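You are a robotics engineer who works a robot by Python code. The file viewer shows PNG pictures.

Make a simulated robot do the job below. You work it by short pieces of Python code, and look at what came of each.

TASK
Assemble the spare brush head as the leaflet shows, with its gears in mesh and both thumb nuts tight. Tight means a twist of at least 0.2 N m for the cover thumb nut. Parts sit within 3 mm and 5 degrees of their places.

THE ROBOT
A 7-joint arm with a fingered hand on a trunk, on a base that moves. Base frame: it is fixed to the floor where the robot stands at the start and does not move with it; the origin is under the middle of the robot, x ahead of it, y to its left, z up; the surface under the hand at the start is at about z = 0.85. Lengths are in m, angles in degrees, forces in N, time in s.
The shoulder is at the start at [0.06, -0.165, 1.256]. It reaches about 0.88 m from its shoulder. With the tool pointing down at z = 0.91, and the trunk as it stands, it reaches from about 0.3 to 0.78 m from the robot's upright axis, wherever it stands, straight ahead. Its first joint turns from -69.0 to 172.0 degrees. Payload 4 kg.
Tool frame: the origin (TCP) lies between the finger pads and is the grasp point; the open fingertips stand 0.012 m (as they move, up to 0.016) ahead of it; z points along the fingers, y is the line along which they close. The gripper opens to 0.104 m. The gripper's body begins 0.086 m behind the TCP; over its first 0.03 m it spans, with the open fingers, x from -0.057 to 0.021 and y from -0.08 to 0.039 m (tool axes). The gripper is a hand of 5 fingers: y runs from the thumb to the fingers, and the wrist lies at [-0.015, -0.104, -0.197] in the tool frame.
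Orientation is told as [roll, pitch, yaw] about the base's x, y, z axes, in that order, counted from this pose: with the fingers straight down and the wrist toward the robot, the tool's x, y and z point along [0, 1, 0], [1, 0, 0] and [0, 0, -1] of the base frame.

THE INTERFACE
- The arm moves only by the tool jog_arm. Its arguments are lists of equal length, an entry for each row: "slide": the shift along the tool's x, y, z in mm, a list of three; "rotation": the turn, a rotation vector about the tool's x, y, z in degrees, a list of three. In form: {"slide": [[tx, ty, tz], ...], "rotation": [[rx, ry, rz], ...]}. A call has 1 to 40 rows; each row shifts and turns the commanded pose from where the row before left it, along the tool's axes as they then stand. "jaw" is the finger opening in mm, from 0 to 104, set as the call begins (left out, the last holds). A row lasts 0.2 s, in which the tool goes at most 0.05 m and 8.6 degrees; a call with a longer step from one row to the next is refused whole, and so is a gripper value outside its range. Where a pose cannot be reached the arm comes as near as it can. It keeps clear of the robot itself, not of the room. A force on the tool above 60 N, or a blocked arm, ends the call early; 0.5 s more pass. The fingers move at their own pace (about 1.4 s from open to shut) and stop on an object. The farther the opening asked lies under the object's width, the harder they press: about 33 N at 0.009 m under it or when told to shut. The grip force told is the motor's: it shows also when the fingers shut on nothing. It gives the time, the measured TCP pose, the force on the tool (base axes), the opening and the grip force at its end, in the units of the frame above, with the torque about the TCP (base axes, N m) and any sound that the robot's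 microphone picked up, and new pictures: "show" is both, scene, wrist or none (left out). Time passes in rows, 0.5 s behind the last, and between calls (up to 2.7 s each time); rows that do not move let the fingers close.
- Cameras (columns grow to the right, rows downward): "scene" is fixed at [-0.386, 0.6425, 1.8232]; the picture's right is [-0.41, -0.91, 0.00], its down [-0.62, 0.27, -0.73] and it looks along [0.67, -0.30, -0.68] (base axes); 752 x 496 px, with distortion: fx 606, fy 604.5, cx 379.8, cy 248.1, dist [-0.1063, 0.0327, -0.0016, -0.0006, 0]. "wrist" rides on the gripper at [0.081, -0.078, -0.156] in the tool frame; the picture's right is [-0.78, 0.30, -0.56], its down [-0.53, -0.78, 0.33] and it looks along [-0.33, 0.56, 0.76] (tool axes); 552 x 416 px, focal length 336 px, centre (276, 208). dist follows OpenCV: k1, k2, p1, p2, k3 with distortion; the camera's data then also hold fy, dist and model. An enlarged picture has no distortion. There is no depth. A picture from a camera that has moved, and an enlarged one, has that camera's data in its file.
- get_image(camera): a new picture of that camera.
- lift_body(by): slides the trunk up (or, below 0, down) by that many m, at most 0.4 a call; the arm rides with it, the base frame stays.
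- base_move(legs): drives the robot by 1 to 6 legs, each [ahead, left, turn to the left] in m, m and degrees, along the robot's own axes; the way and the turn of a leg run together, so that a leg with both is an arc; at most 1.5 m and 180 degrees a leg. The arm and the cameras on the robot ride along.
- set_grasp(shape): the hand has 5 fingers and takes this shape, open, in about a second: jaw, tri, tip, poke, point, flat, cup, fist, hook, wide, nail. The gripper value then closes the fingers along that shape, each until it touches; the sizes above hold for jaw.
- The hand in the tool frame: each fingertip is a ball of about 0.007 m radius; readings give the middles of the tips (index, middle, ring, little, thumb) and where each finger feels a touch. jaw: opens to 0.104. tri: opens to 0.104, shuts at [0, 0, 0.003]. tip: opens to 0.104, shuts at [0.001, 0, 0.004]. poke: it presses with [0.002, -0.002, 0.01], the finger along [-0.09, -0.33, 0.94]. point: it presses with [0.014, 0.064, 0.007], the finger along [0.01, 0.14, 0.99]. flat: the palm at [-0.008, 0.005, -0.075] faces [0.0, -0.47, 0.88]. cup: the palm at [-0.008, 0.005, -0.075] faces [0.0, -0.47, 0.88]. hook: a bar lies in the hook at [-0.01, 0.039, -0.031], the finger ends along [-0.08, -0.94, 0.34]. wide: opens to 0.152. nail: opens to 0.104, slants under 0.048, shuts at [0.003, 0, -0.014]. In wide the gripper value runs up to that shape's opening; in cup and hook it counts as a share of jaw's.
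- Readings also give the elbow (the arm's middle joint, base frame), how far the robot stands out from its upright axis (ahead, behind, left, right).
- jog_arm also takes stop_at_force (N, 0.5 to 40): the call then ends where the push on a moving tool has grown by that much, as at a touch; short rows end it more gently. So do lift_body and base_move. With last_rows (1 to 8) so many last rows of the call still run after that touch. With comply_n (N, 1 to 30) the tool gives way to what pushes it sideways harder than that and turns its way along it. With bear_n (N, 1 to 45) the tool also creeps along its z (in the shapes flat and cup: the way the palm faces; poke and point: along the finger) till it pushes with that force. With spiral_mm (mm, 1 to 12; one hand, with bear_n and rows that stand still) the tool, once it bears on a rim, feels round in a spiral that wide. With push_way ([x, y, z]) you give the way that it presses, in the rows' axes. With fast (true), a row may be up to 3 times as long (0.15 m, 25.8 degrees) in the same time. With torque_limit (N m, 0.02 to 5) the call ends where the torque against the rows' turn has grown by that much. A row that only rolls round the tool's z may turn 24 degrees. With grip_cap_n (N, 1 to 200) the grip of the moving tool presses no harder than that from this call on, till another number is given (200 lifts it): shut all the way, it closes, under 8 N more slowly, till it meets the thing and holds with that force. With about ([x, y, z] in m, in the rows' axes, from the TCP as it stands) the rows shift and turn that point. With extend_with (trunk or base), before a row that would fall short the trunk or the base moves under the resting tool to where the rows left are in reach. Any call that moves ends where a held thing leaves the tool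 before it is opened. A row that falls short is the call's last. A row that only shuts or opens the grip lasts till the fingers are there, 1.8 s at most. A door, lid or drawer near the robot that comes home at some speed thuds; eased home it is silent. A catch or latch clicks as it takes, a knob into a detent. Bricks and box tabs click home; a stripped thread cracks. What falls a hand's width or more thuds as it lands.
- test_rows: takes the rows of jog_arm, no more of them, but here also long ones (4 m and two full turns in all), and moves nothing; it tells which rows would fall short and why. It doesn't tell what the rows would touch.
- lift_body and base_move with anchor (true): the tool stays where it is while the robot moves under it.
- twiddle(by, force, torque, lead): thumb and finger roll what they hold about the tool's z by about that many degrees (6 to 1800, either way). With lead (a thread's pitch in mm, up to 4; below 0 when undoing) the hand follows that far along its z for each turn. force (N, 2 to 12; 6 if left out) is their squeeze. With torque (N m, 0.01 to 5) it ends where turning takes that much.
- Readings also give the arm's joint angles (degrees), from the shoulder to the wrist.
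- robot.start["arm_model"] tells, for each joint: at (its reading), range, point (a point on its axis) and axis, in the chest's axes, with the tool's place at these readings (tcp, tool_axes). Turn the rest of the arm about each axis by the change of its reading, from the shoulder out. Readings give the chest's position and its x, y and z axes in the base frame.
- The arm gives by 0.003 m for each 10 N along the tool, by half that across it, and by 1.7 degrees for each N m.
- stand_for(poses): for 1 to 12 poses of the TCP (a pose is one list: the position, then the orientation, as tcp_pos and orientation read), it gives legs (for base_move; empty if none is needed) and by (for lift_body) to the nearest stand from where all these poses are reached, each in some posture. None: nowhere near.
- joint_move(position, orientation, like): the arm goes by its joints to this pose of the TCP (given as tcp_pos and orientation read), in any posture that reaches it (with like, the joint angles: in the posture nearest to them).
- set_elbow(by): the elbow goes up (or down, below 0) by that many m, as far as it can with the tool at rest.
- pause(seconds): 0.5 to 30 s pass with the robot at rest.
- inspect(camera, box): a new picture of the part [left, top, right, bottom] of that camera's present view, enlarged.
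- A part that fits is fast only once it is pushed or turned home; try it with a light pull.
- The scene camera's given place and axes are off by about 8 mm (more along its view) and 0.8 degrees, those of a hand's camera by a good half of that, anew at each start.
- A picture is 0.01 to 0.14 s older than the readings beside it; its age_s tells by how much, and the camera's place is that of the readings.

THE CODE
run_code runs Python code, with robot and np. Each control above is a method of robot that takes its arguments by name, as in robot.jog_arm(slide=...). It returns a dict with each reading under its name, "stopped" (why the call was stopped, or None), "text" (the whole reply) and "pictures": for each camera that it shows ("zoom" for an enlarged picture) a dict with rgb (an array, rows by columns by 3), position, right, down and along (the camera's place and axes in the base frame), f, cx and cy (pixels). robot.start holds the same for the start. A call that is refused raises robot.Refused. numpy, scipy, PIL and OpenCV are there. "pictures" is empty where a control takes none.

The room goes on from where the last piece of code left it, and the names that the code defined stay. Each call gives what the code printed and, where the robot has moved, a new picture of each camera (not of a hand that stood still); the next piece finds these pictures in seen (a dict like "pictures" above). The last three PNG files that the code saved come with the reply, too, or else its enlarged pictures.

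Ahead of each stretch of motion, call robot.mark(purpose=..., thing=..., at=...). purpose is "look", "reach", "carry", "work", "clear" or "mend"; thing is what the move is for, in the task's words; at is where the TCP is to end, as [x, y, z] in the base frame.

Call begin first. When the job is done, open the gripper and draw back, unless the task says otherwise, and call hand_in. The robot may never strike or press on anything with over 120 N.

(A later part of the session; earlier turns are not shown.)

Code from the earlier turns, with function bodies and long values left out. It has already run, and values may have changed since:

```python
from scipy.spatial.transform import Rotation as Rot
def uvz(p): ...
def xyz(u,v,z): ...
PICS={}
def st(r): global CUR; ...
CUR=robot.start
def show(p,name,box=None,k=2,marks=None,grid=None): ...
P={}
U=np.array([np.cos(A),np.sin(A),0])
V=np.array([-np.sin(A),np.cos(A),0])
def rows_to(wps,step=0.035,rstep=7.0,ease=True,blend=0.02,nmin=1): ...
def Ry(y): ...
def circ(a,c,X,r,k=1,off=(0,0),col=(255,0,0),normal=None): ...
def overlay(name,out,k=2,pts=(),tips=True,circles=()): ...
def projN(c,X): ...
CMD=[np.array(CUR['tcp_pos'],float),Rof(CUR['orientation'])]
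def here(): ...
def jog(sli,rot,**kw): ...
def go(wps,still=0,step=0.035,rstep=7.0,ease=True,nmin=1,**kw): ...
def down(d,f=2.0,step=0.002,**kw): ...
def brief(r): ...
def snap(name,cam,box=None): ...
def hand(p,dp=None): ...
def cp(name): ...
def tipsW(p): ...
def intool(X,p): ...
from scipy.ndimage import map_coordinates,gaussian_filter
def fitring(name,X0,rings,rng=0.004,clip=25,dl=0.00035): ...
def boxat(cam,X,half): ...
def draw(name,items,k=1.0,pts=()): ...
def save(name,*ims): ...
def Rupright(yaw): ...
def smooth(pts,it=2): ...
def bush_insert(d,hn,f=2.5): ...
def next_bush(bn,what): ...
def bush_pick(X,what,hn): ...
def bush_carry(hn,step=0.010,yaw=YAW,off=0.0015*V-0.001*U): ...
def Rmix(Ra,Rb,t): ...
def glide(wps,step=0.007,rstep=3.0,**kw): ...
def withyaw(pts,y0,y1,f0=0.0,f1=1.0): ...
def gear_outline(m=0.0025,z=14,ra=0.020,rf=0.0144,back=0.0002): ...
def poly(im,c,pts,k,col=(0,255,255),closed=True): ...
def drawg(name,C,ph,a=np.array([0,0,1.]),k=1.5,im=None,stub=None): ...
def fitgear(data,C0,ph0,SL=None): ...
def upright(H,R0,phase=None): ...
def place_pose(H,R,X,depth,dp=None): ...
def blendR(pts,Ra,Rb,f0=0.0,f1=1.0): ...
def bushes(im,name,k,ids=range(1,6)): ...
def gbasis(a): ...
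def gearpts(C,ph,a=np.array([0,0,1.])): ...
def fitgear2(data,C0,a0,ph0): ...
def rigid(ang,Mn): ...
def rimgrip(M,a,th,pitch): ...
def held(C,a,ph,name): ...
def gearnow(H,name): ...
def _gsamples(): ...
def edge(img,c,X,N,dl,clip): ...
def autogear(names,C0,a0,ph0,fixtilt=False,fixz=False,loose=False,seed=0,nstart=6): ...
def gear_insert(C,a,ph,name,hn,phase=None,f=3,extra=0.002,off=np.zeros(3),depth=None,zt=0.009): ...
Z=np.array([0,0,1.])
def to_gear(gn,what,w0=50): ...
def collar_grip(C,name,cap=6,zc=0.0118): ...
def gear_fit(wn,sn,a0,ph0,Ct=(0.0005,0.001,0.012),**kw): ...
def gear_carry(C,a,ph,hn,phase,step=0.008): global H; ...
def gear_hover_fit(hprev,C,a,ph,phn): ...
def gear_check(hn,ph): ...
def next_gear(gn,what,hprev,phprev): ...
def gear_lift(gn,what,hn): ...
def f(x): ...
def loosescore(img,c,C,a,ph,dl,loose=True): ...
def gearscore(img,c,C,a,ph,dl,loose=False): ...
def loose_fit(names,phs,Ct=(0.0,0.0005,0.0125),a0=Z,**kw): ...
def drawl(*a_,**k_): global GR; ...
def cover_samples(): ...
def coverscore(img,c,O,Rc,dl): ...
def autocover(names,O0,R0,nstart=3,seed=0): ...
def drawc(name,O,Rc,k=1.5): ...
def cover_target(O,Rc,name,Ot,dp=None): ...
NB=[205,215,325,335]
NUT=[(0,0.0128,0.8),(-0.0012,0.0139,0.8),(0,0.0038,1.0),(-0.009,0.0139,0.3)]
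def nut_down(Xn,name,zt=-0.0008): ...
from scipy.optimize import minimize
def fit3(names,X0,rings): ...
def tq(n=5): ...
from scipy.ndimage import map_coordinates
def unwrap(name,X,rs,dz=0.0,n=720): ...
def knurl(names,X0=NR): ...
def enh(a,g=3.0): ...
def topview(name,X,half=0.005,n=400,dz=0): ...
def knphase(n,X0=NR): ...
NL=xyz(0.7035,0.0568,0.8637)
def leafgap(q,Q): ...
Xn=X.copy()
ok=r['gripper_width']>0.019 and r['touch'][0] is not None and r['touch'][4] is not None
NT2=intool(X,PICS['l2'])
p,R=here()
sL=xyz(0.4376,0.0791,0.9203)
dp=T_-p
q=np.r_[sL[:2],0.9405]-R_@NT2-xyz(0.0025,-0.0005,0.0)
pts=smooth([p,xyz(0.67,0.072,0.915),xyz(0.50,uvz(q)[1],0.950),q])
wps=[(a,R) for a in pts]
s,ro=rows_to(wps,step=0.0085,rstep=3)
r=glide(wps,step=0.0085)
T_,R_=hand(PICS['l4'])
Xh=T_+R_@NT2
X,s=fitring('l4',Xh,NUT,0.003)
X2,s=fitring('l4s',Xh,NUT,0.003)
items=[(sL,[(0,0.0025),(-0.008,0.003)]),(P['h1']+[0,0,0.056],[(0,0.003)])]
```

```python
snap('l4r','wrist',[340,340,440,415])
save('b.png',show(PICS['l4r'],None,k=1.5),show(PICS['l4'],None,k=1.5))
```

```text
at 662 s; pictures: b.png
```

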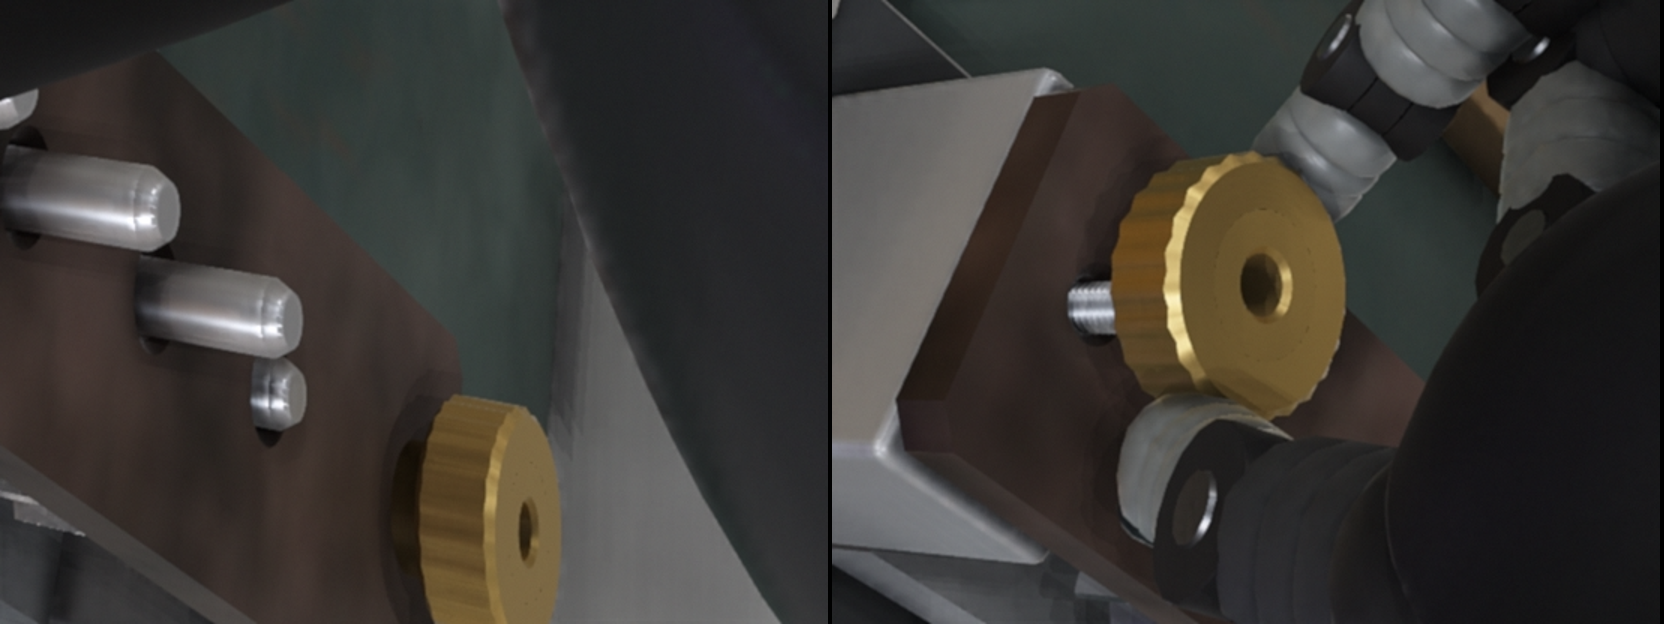

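```python
def tiltscore(img,c,X,a,rings,N=144,clip=25,dl=0.00025):
    a=a/np.linalg.norm(a);e1=np.cross(a,V);e1/=np.linalg.norm(e1);e2=np.cross(a,e1)
    t=np.linspace(0,2*np.pi,N,endpoint=False);e=np.outer(np.cos(t),e1)+np.outer(np.sin(t),e2);s=0
    for dz,r,w in rings:
        A=projN(c,X+a*dz+e*(r-dl));B=projN(c,X+a*dz+e*(r+dl))
        d=np.sqrt(sum((map_coordinates(img[...,k],A.T[::-1],order=1,mode='nearest')-map_coordinates(img[...,k],B.T[::-1],order=1,mode='nearest'))**2 for k in range(3)))
        s+=w*np.minimum(d,clip).mean()
    return s
def fittilt(name,X0,rings,tv=(-15,-8,0,8,15),tu=(0,),freez=False):
    c=cp(name);img=gaussian_filter(PICS[name]['rgb'].astype(np.float32),(0.8,0.8,0));best=None
    def un(x): return X0+(x[0]*U+x[1]*V+(x[4]*Z if freez else 0))/1000,Z+np.tan(np.radians(x[2]*4))*U+np.tan(np.radians(x[3]*4))*V
    for a in tv:
      for b in tu:
        for dv in (-0.7,0,0.7):
            x0=np.array([0,dv,b/4,a/4]+[0]*freez,float)
            o=minimize(lambda x:-tiltscore(img,c,*un(x),rings),x0,method='Nelder-Mead',options=dict(xatol=0.02,fatol=0.01,initial_simplex=x0+np.vstack([np.zeros(len(x0)),np.eye(len(x0))*0.4])))
            if best is None or o.fun<best.fun:best=o
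    X,a=un(best.x);return X,a/np.linalg.norm(a),-best.fun
def drawt(name,items,k=1.5):
    c=cp(name);im=show(PICS[name],None,k=k)
    for X,a,rings in items:
        for dz,r,*_ in rings: circ(im,c,X+a*dz,r,k,normal=a,col=(0,255,255))
    return im
NUT2=[(0,0.0130,0.8),(-0.0011,0.0141,0.8),(0,0.0039,1.0),(-0.0008,0.0031,0.4),(-0.0092,0.0141,0.4)]
out=[]
for n,X0 in (('l2',xyz(0.7042,0.0596,0.8637)),('l4',xyz(0.4364,0.0825,0.9395)),('l4s',xyz(0.4376,0.0834,0.9395))):
    X,a,s=fittilt(n,X0,NUT2);print(n,(uvz(X)*1000).round(2),np.degrees(np.arcsin([a@U,a@V])).round(1),round(s,1),(intool(X,PICS[n])*1000).round(2))
    out.append(drawt(n,[(X,a,NUT2)],1.2 if n!='l4s' else 0.9))
save('a.png',*out)
```

```text
l2 [704.19  59.53 863.7 ] [0.  0.6] 76.1 [ 1.24 -0.66 -2.11]
l4 [436.98  82.23 939.5 ] [-0.5  3.7] 74.2 [ 3.18 -0.93 -2.84]
l4s [437.87  83.03 939.5 ] [-2.8  0.2] 48.1 [ 3.93 -0.04 -3.12]
at 662 s; pictures: none, as the robot has not moved
```

```python
X,a,s=fittilt('l4',xyz(0.4364,0.0825,0.9395),NUT2)
p,R=here();T_,R_=hand(PICS['l4'])
Q=Rot.from_rotvec(U*np.radians(3.5)).as_matrix();print((Q@a)@V)
assert abs((Q@a)@V)<0.01
q=p+(X+Q@(T_-X)-T_)-0.0034*V-0.0002*U+[0,0,-0.0035];print(uvz(q-p)*1000)
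r=go([(q,Q@R)],step=0.002,rstep=1.5)
NT3=intool(X,PICS['l4'])
snap('l5','wrist',NB);snap('l5s','scene',boxat('scene',sL+[0,0,0.008],24))
T_,R_=hand(PICS['l5']);Xh=T_+R_@NT3;out=[]
for n in ('l5','l5s'):
    X,a,s=fittilt(n,Xh,NUT2,tv=(-4,0,4));print(n,(uvz(X)*1000).round(2),np.degrees(np.arcsin([a@U,a@V])).round(1),round(s,1),(intool(X,PICS[n])*1000).round(2))
    out.append(drawt(n,[(X,a,NUT2),(sL,Z,[(-0.008,0.003),(-0.008,0.0045)])],1.5 if n=='l5' else 1.2))
save('c.png',*out)
```

```text
0.003978667885160591
[-0.2    -3.2976 -3.7395]
t 662.9 uvz [438.5  72.8 933.6] ori [-16.9, 0.1, 16.6] F [-0.4, 0.4, -0.3] T [0.0, 0.0, 0.0] w 0.0224 ff 5.1 stop None
   | touch: [[0.0003, 0.012, 0.0041], -, -, -, [0.0023, -0.0147, 0.0012]]
   cmd [435.5281  74.35   935.2197] read-cmd [ 3.  -1.6 -1.6] [-0.41 -0.02 -0.1 ]
l5 [437.69  76.57 935.32] [1.1 1.1] 73.5 [ 2.38 -0.79 -2.6 ]
l5s [438.19  76.45 935.32] [2.2 2.5] 54.1 [ 2.26 -0.3  -2.57]
at 663 s; pictures: scene, wrist, c.png
```

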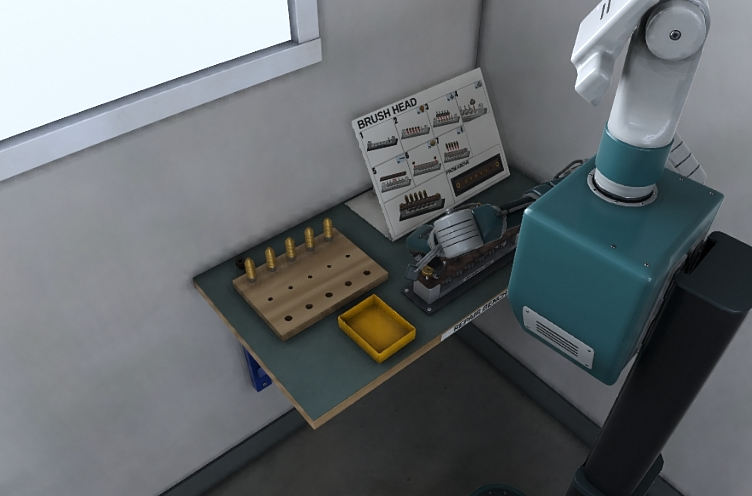

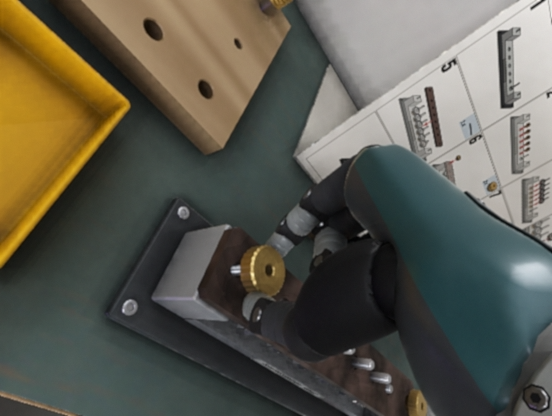

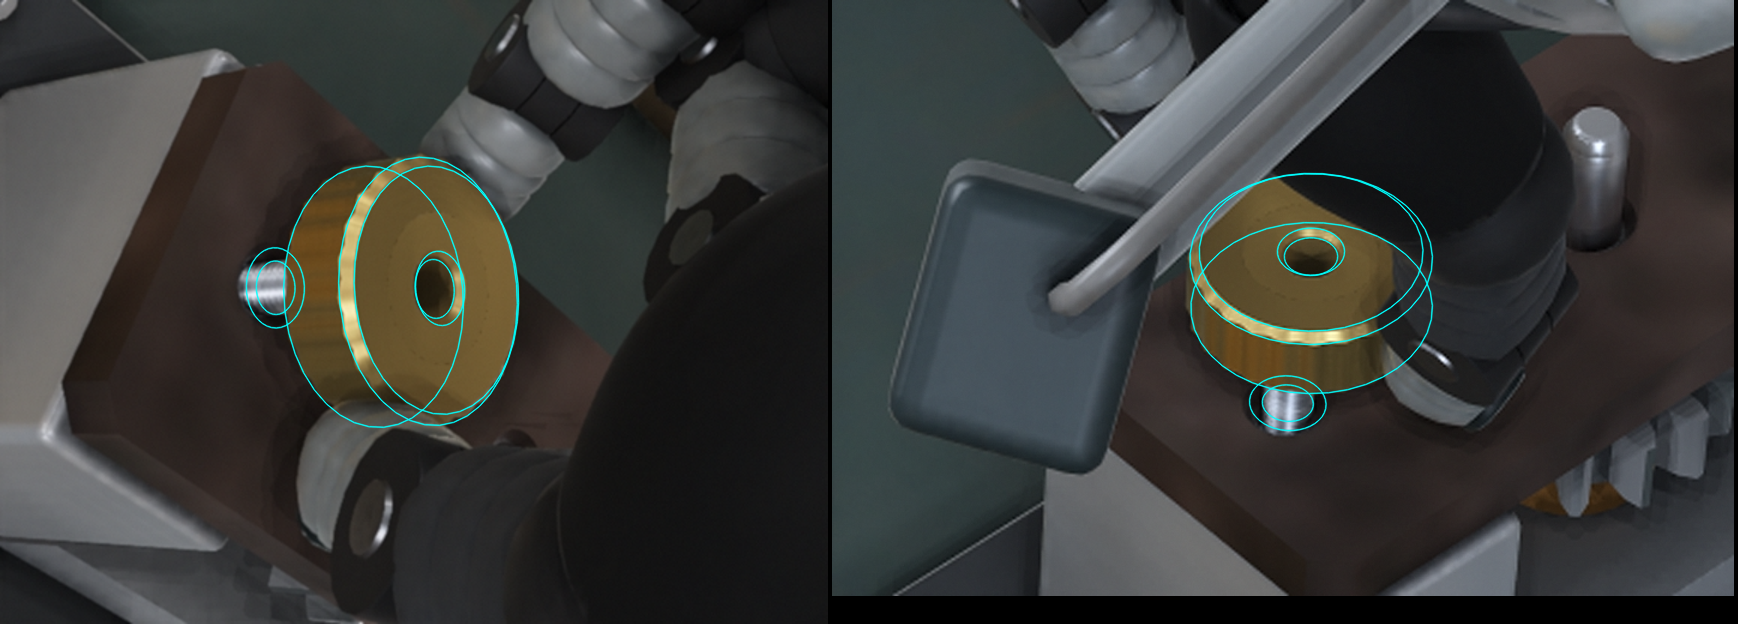

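```python
def nutcheck(tag,NTx,stud):
    snap(tag,'wrist',NB);snap(tag+'s','scene',boxat('scene',stud+[0,0,0.008],24))
    T_,R_=hand(PICS[tag]);Xh=T_+R_@NTx;out=[];res=[]
    for n in (tag,tag+'s'):
        X,a,s=fittilt(n,Xh,NUT2,tv=(-4,0,4));print(n,(uvz(X)*1000).round(2),np.degrees(np.arcsin([a@U,a@V])).round(1),round(s,1),(intool(X,PICS[n])*1000).round(2))
        out.append(drawt(n,[(X,a,NUT2),(stud,Z,[(-0.008,0.003),(-0.008,0.0045)])],1.5 if n==tag else 1.2));res.append((X,a))
    save('c.png',*out);return res
NT3=np.array([2.38,-0.79,-2.6])/1000
p,R=here()
r=go([(p+0.0022*V-0.0002*U+[0,0,0.0003],R)],step=0.0012,ease=False)
res=nutcheck('l6',NT3,sL)
```

```text
t 663.5 uvz [439.1  77.4 936. ] ori [-16.8, 0.1, 16.6] F [0.5, 0.3, -0.6] T [-0.02, -0.02, -0.01] w 0.0224 ff 5.0 stop None
   | touch: [[0.0005, 0.0122, 0.0041], -, -, -, [0.0017, -0.0153, 0.0017]]
   cmd [435.3281  76.55   935.5197] read-cmd [3.7 0.8 0.5] [-0.32  0.01 -0.1 ]
l6 [438.13  80.6  936.65] [1.2 1. ] 73.6 [ 2.35 -0.77 -2.59]
l6s [437.63  80.5  936.65] [1.7 2. ] 55.6 [ 2.25 -1.27 -2.56]
at 663 s; pictures: scene, wrist, c.png
```

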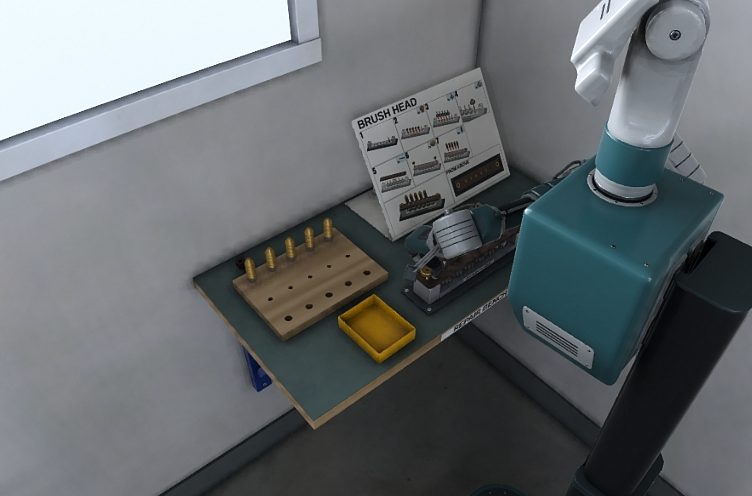

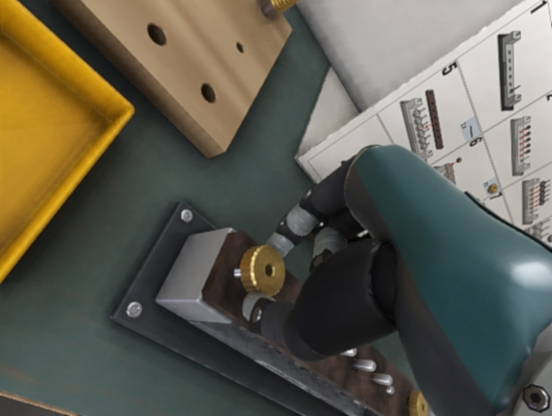

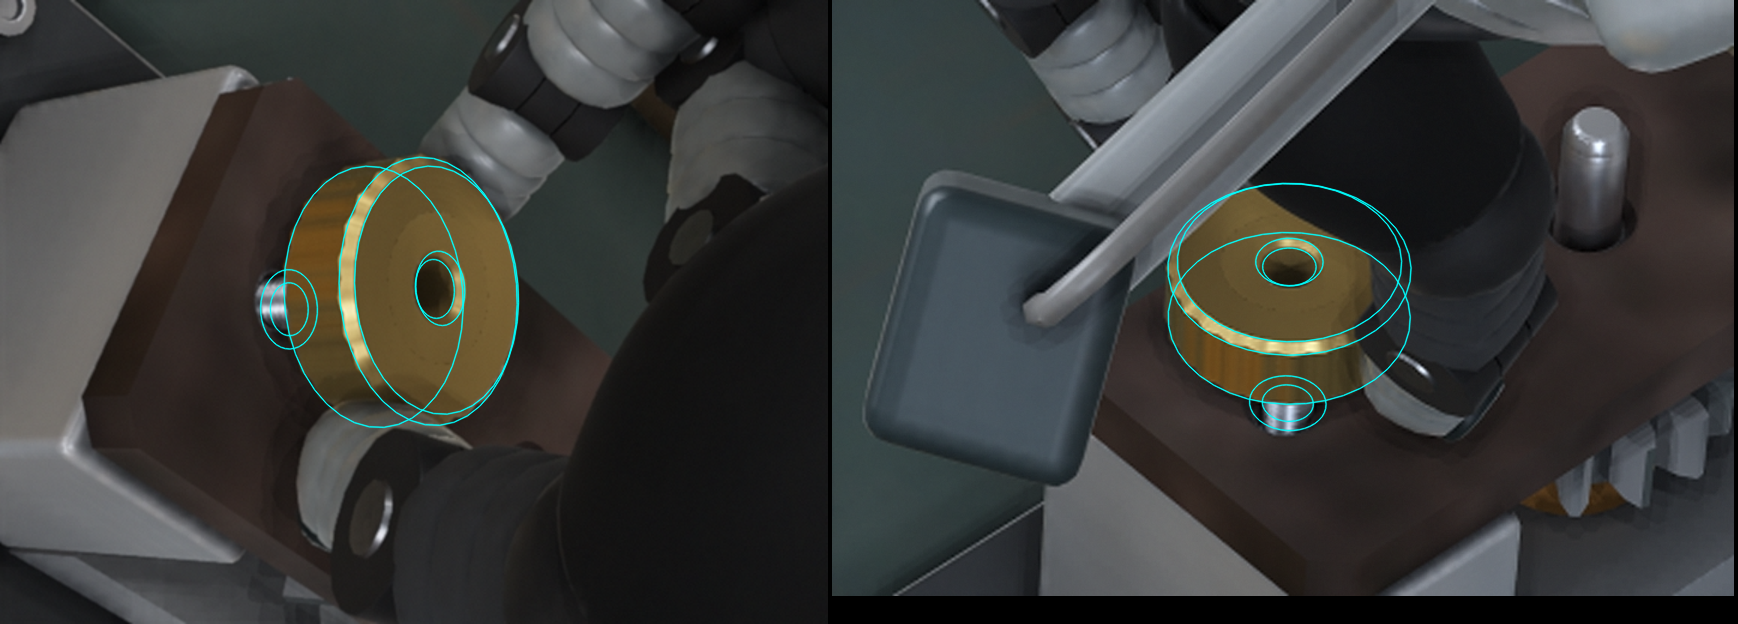

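```python
p,R=here()
s1=list(R.T@(np.array([0,0,-1.2])-0.15*V));s2=list(R.T@np.array([0,0,-1.2]))
r=jog([s1,s1]+[s2]*5,[[0,0,0]]*7,stop_at_force=2.5)
res=nutcheck('l7',NT3,sL)
```

```text
t 665.3 uvz [438.4  76.  929. ] ori [-16.9, 0.1, 16.6] F [1.2, -1.2, -1.6] T [0.0, 0.01, -0.02] w 0.0223 ff 5.1 stop stopped in row 7: the force on the tool changed by as much as was asked; the commanded pose now lies on the row's line, as far along as the tool got
   | touch: [[0.0011, 0.0121, 0.0035], -, -, -, [0.0012, -0.0143, 0.0017]]
   cmd [435.3281  76.25   928.9797] read-cmd [ 3.1 -0.2  0. ] [-0.41 -0.02 -0.1 ]
l7 [437.66  78.66 930.28] [0.4 0.5] 73.8 [ 1.84 -0.58 -2.44]
l7s [438.08  78.43 930.28] [-1.3  0.4] 54.0 [ 1.62 -0.15 -2.37]
at 665 s; pictures: scene, wrist, c.png
```

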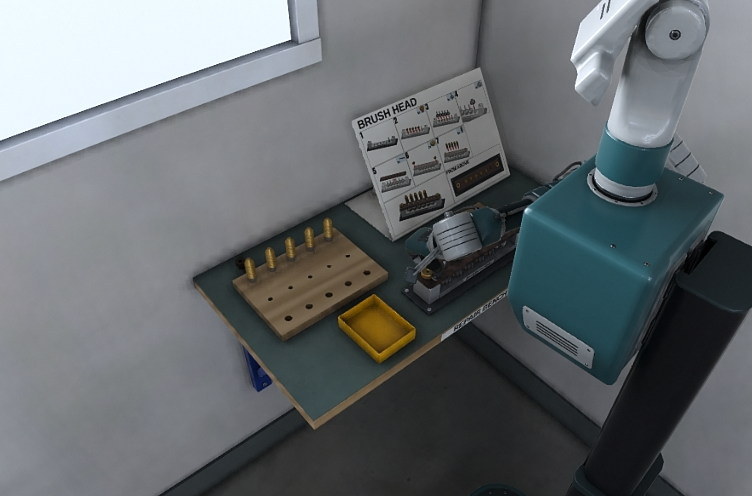

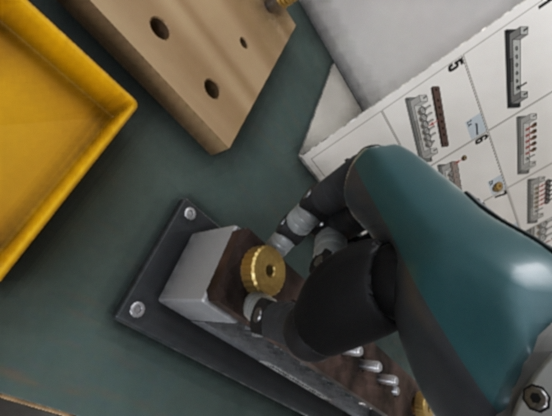

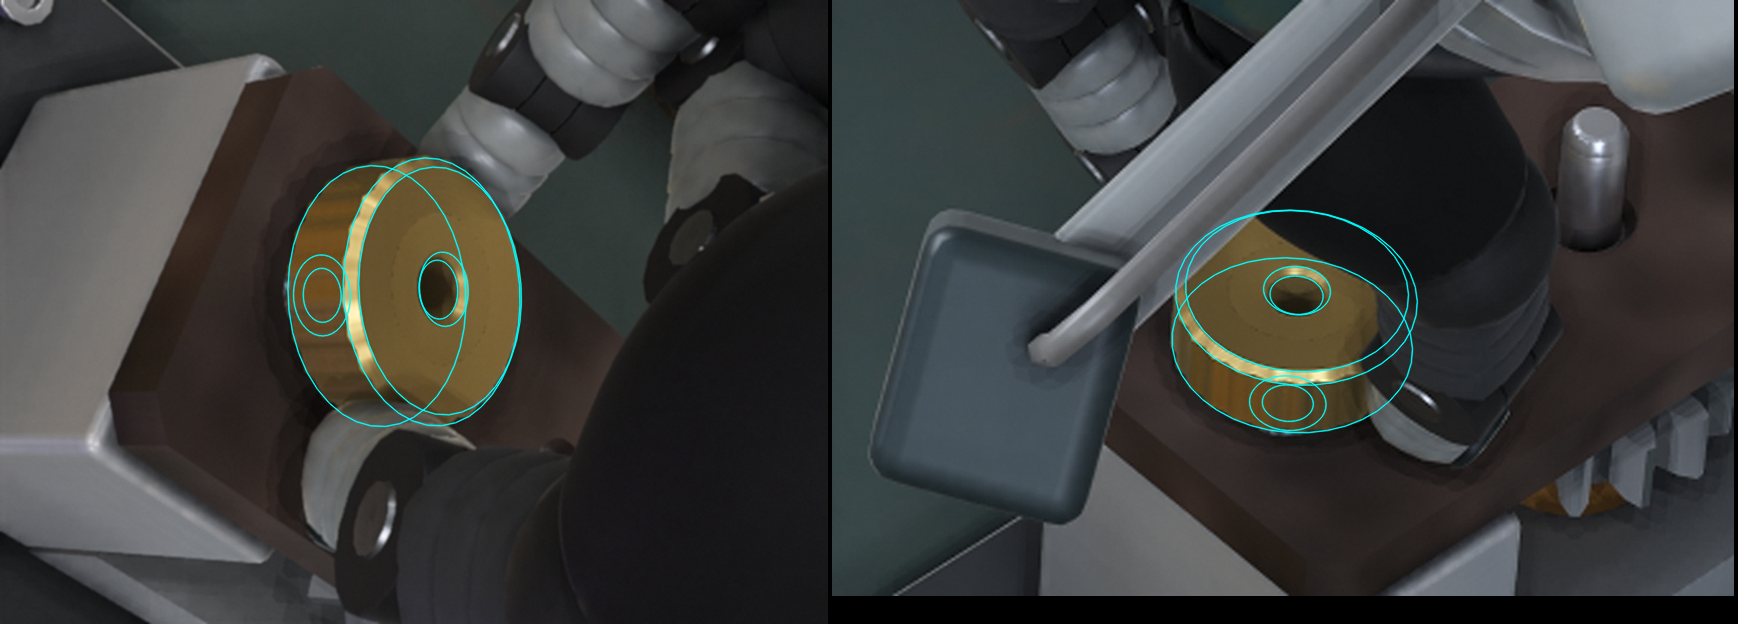

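```python
p,R=here();T_,R_=hand(PICS['l7']);print('dp',uvz(T_-p)*1000)
NLs=xyz(0.4377,0.0789,0.9305)
Rn=(Ry(16.7)@R_.T)@R
q=NLs-Ry(16.7)@np.array([0.0005,-0.0004,-0.0010])-xyz(0.0024,-0.0004,-0.0003);print(uvz(q)*1000,uvz(q-p)*1000)
robot.mark(purpose='work',thing='left thumb nut',at=list(q))
sli,rot=rows_to([(q,Rn)],step=0.002,rstep=4.0)
r=jog([[0,0,0]]*2+sli,[[0,0,0]]*2+rot,jaw=35)
snap('l8','wrist',NB);snap('l8s','scene',boxat('scene',sL+[0,0,0.008],24))
X,s=fitring('l8',NLs,NUT2,0.003);print(uvz(X)*1000,s,intool(X,PICS['l8'])*1000,r['fingertips'])
X2,s=fitring('l8s',NLs,NUT2,0.003);print(uvz(X2)*1000,s)
save('c.png',draw('l8',[(X,NUT2)],k=1.5),draw('l8s',[(X2,NUT2)],k=1.2))
```

```text
dp [ 2.8979 -0.0638 -0.4951]
[435.7  78.8 929.8] [0.3719 2.55   0.8203]
t 668.2 uvz [440.3  77.8 930.9] ori [0.4, -0.3, 16.6] F [-0.4, 0.1, 0.0] T [0.0, -0.01, -0.01] w 0.0374 ff 0.1 stop None
   cmd [435.7  78.8 929.8] read-cmd [ 4.6 -1.   1.1] [ 0.06 -0.19 -0.15]
[438.3813  78.4105 930.5   ] 76.04793548583984 [ 0.1366 -1.5365 -1.0246] [[-0.0003, 0.0251, 0.0037], [-0.0079, -0.0037, -0.0476], [-0.0252, -0.007, -0.0554], [-0.0366, -0.0077, -0.0618], [-0.0006, -0.026, 0.0031]]
[437.955   78.6275 930.5   ] 75.53180694580078
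at 668 s; pictures: scene, wrist, c.png
```

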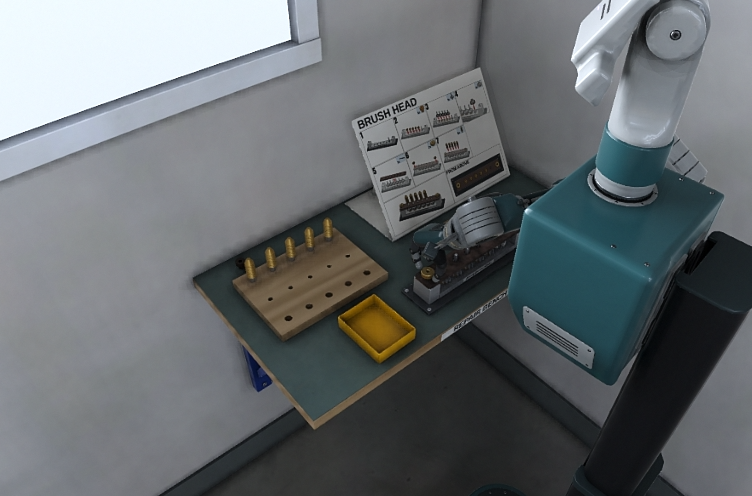

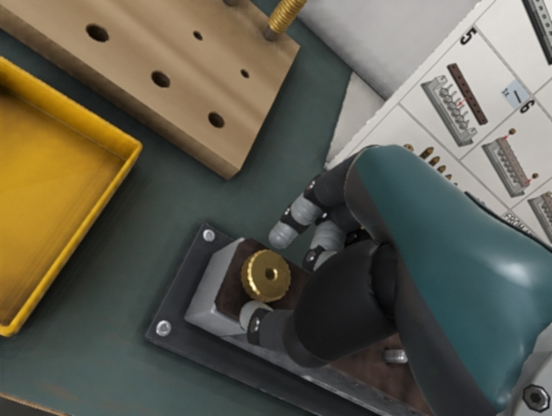

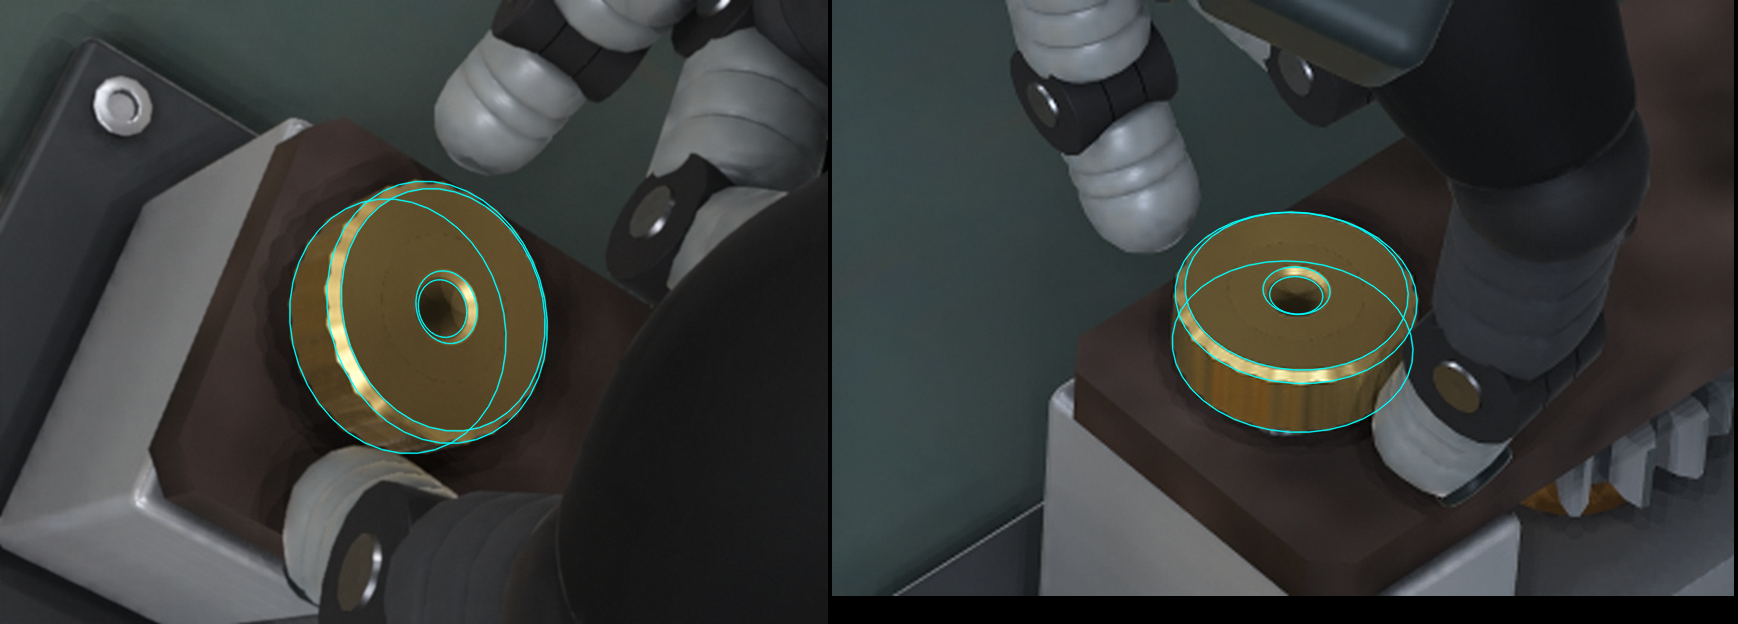

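```python
r=st(robot.twiddle(by=1080,lead=1.0,force=6));brief(r)
CMD[0]=CMD[0]+np.array([0,0,-0.001*r['fingers rolled']/360])
snap('l9','wrist',NB);snap('l9s','scene',boxat('scene',sL+[0,0,0.008],24))
for z in (0.9258,0.9268,0.9278):
    X0=np.r_[NLs[:2],z]
    print(z,[(n,(uvz(fitring(n,X0,NUT2,0.003)[0])*1000).round(2)) for n in ('l9','l9s')])
X0=np.r_[NLs[:2],0.9268]
save('c.png',draw('l9',[(X0,NUT2)],k=1.5),draw('l9s',[(X0,NUT2)],k=1.2))
```

```text
t 722.7 uvz [440.   79.5 928.1] ori [0.4, -0.3, 16.6] F [0.5, 0.1, 0.5] T [0.03, -0.01, 0.0] w 0.0322 ff 0.0 stop None
   | mean force: [0.16, -0.08, 0.08]
   | fingers rolled: 1080.0
   | strokes: 26
0.9258 [('l9', array([438.88,  78.44, 925.8 ])), ('l9s', array([438.51,  78.1 , 925.8 ]))]
0.9268 [('l9', array([438.46,  78.96, 926.8 ])), ('l9s', array([437.81,  78.82, 926.8 ]))]
0.9278 [('l9', array([437.96,  79.5 , 927.8 ])), ('l9s', array([437.13,  79.51, 927.8 ]))]
at 723 s; pictures: scene, wrist, c.png
```

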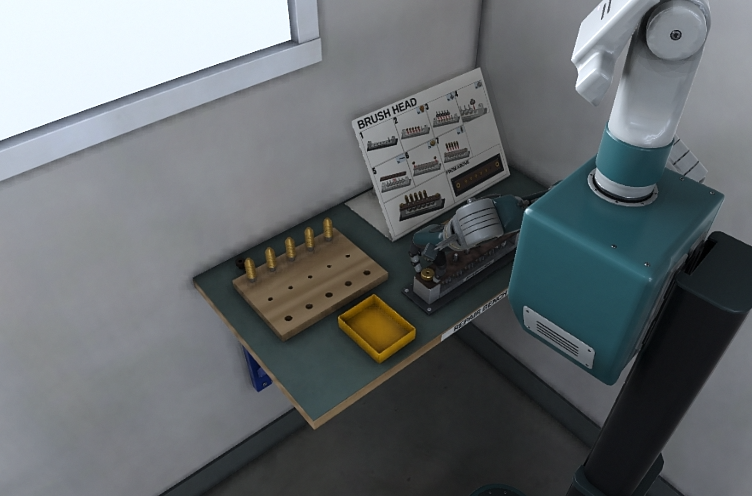

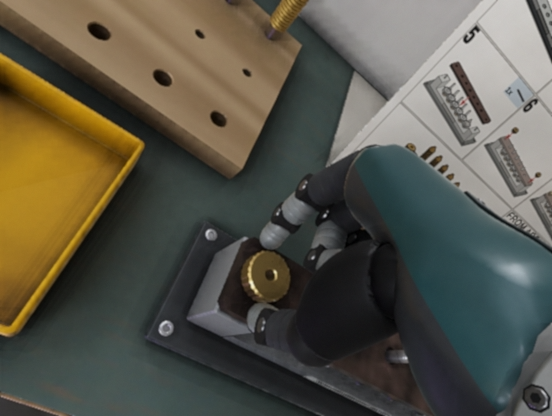

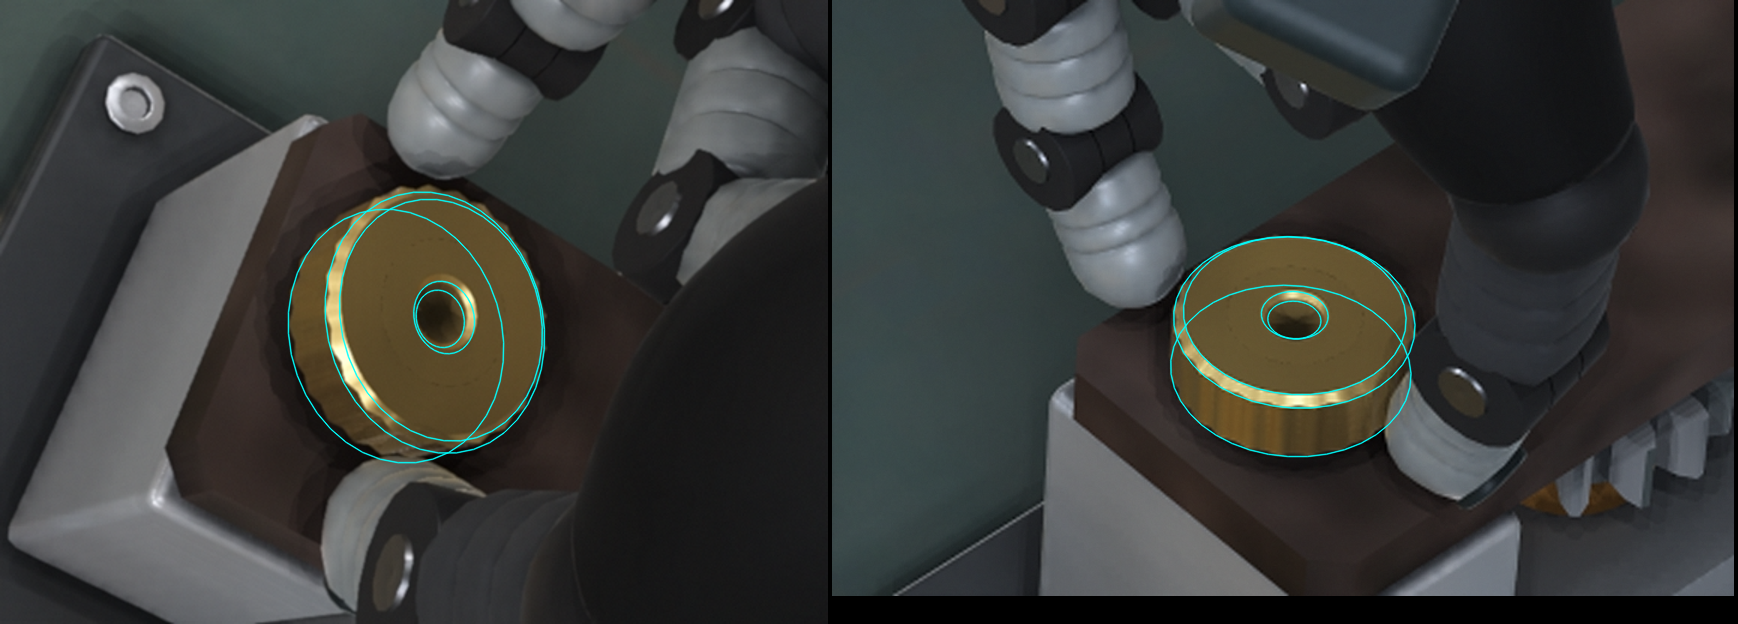

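```python
NLs=np.r_[NLs[:2],0.9267]
X,s=fitring('l9',NLs,NUT2,0.003);T_,R_=hand(PICS['l9']);p,R=here()
q=p+(X-(T_+R_@np.array([0.0003,-0.0005,-0.0017])));print(uvz(q-p)*1000)
assert np.linalg.norm(q-p)<0.005
robot.mark(purpose='reach',thing='left thumb nut',at=list(q))
go([(p+[0,0,0.014],R)],step=0.007)
r=st(robot.set_grasp(shape='tri'))
r=go([(q+[0,0,0.007],R),(q,R)],step=0.004,jaw=40)
snap('m0','wrist',NB)
X,s=fitring('m0',NLs,NUT2,0.003);print(uvz(X)*1000,s,intool(X,PICS['m0'])*1000,r['fingertips'])
save('c.png',draw('m0',[(X,NUT2)],k=1.5))
```

```text
[-0.7721 -0.9526 -2.1135]
t 723.9 uvz [438.9  78.7 940.8] ori [0.4, -0.3, 16.6] F [-0.3, 0.3, -0.2] T [0.02, -0.01, -0.01] w 0.0338 ff 0.0 stop None
   cmd [435.7  78.8 940.8] read-cmd [ 3.2 -0.1  0. ] [ 0.06 -0.19 -0.15]
t 726.5 uvz [438.4  77.8 925.7] ori [0.4, -0.2, 16.6] F [0.9, -0.1, 0.0] T [-0.02, 0.02, 0.0] w 0.0392 ff 0.1 stop None
   cmd [434.9279  77.8474 924.6865] read-cmd [ 3.4 -0.   1. ] [ 0.03 -0.1  -0.15]
[438.3358  78.496  926.7   ] 76.4774169921875 [ 0.3198 -0.2455 -2.124 ] [[0.0093, 0.0273, 0.004], [-0.009, 0.0269, 0.0043], [-0.0249, -0.0074, -0.0548], [-0.0356, -0.0091, -0.0622], [-0.001, -0.0286, 0.003]]
at 727 s; pictures: scene, wrist, c.png
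```

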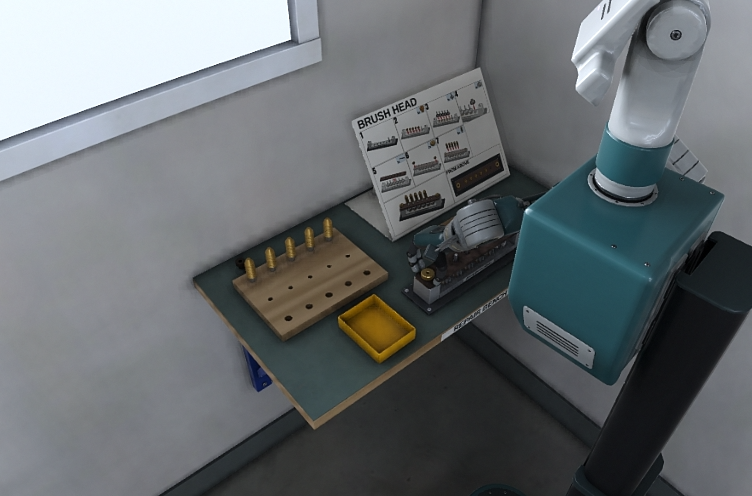

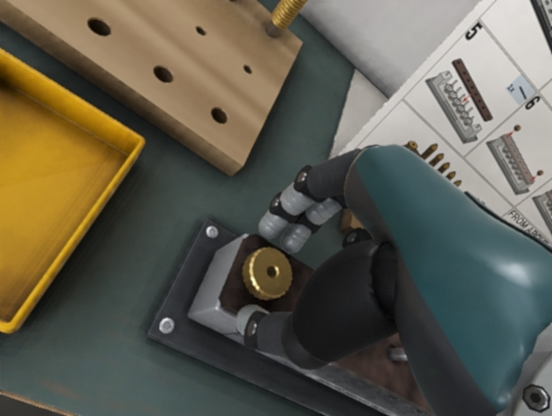

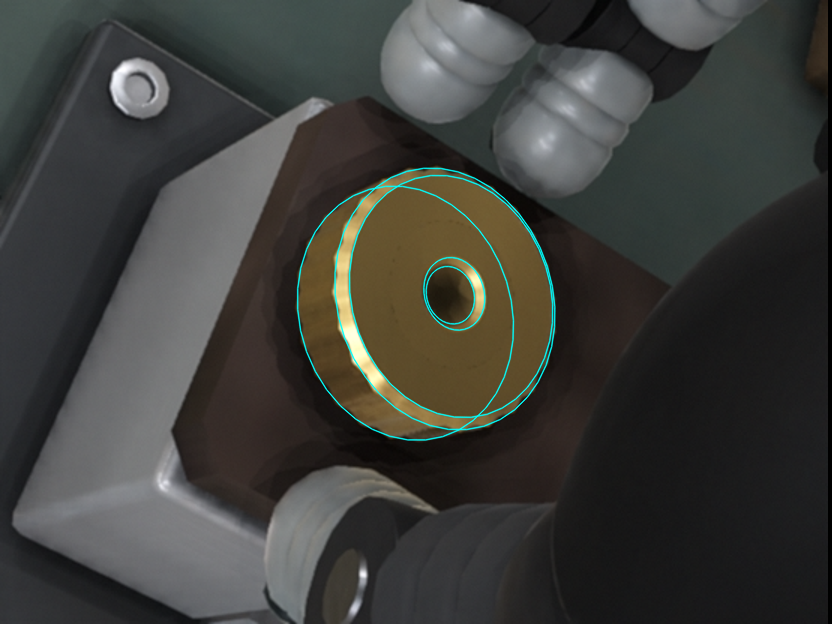

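```python
print([l for l in CUR['text'].split('\n') if l.startswith('joint')])
robot.mark(purpose='work',thing='left thumb nut',at=list(here()[0]))
r=jog([[0,0,-0.5]]+[[0,0,0]]*3,[[0,0,0]]*4,jaw=0,grip_cap_n=25)
def knph(n,X0,lo,hi):
    X,s=fitring(n,X0,NUT2,0.003)
    u_=unwrap(n,X,np.linspace(0.0130,0.0143,8),-0.0011,720).mean((0,2))
    th=np.arange(720)*0.5;m=((th-lo)%360)<(hi-lo);o=np.argsort((th[m]-lo)%360)
    y=(u_-gaussian_filter(u_,15,mode='wrap'))[m][o];w=np.hanning(m.sum())
    return round(float(np.degrees(np.angle((y*w*np.exp(-24j*np.radians(th[m][o]))).sum()))/-24),1)
MS=[]
def look_nut():
    n='m%d'%(len(MS)+1);snap(n,'wrist',NB);snap(n+'s','scene',boxat('scene',sL+[0,0,0.008],24));MS.append(n)
    yaw=CUR['orientation'][2];ft=np.array(CUR['fingertips'])*1000
    print('   phase wrist',knph(n,NLs,yaw+70,yaw+140),'scene',knph(n+'s',NLs,100,165),'tips',ft[[0,1,4]].round(1).tolist());return ft
look_nut()
for i in range(4):
    r=jog([[0,0,0]]*2,[[0,0,3.0]]*2)
    ft=look_nut()
    if r['torque'][2]>0.30 or np.linalg.norm(r['wrist_force'])>6 or abs(ft[4,0])>3.2 or ft[4,2]<0.5: break
save('b.png',knurl(MS,NLs))
save('c.png',show(PICS[MS[-1]],None,k=1.5),show(PICS[MS[-1]+'s'],None,k=1.2))
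```

```text
['joint angles: [28.8, 48.2, -66.3, 126.5, 8.6, -81.4, 76.9]', "joints allow a turn about the tool's z of: [40.0, -260.0]"]
t 728.4 uvz [438.2  77.4 925.5] ori [0.4, -0.3, 16.7] F [-1.3, -1.4, -0.2] T [0.0, 0.01, 0.01] w 0.0173 ff 25.4 stop None
   | mean force: [-0.78, 0.02, -0.21]
   | touch: [[0.0056, 0.0137, 0.0032], [-0.007, 0.011, 0.0031], -, -, [0.0007, -0.0152, 0.0033]]
   cmd [434.9271  77.8439 925.1865] read-cmd [ 3.3 -0.4  0.3] [ 0.06 -0.19 -0.05]
   phase wrist -4.6 scene -4.3 tips [[9.5, 15.9, 3.8], [-8.3, 14.4, 4.6], [0.0, -18.0, 3.1]]
t 729.2 uvz [437.6  78.7 925. ] ori [0.3, -0.5, 10.4] F [-2.1, -0.8, 0.1] T [-0.02, 0.01, 0.06] w 0.0171 ff 25.0 stop None
   | touch: [[0.0072, 0.0135, 0.0039], [-0.0057, 0.0126, 0.0037], -, -, [0.0007, -0.015, 0.0024]]
   cmd [434.9271  77.8439 925.1865] read-cmd [ 2.6  0.8 -0.2] [-0.02 -0.46 -0.35]
   phase wrist 6.3 scene 7.0 tips [[9.6, 15.4, 4.5], [-7.8, 16.3, 4.3], [0.0, -18.0, 3.1]]
t 730.0 uvz [437.5  78.7 924.9] ori [0.4, -0.2, 4.7] F [-1.5, -0.4, -0.1] T [-0.01, -0.08, 0.04] w 0.0167 ff 24.8 stop None
   | touch: [[0.007, 0.0134, 0.0038], [-0.0059, 0.0122, 0.004], -, -, [0.0011, -0.0135, 0.0026]]
   cmd [434.9271  77.8439 925.1865] read-cmd [ 2.5  0.9 -0.3] [ 0.01 -0.19 -0.05]
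   phase wrist 0.8 scene 1.8 tips [[9.6, 15.4, 4.5], [-7.8, 16.3, 4.3], [0.0, -18.0, 3.1]]
t 730.7 uvz [437.5  78.9 924.9] ori [0.3, -0.1, -1.3] F [-1.5, -0.9, 0.7] T [0.04, 0.01, 0.07] w 0.0168 ff 24.9 stop None
   | touch: [[0.0066, 0.0133, 0.004], [-0.007, 0.0112, 0.0034], -, -, [0.0014, -0.0142, 0.0031]]
   cmd [434.9271  77.8439 925.1865] read-cmd [ 2.6  1.1 -0.3] [-0.11 -0.13 -0.05]
   phase wrist -6.4 scene -5.0 tips [[9.8, 15.7, 4.0], [-8.3, 14.9, 4.1], [1.0, -18.2, 2.7]]
t 731.4 uvz [437.3  78.8 924.9] ori [0.5, 0.1, -7.4] F [0.9, -1.4, -0.1] T [-0.01, 0.0, 0.13] w 0.0169 ff 25.2 stop None
   | touch: [[0.0056, 0.0131, 0.0036], [-0.008, 0.0102, 0.0045], -, -, [0.0017, -0.0147, 0.0027]]
   cmd [434.9271  77.8439 925.1865] read-cmd [ 2.4  0.9 -0.3] [ 0.1   0.01 -0.15]
   phase wrist -0.9 scene -0.7 tips [[9.8, 15.7, 4.0], [-8.3, 14.9, 4.1], [1.8, -18.1, 2.6]]
at 731 s; pictures: scene, wrist, b.png, c.png
```

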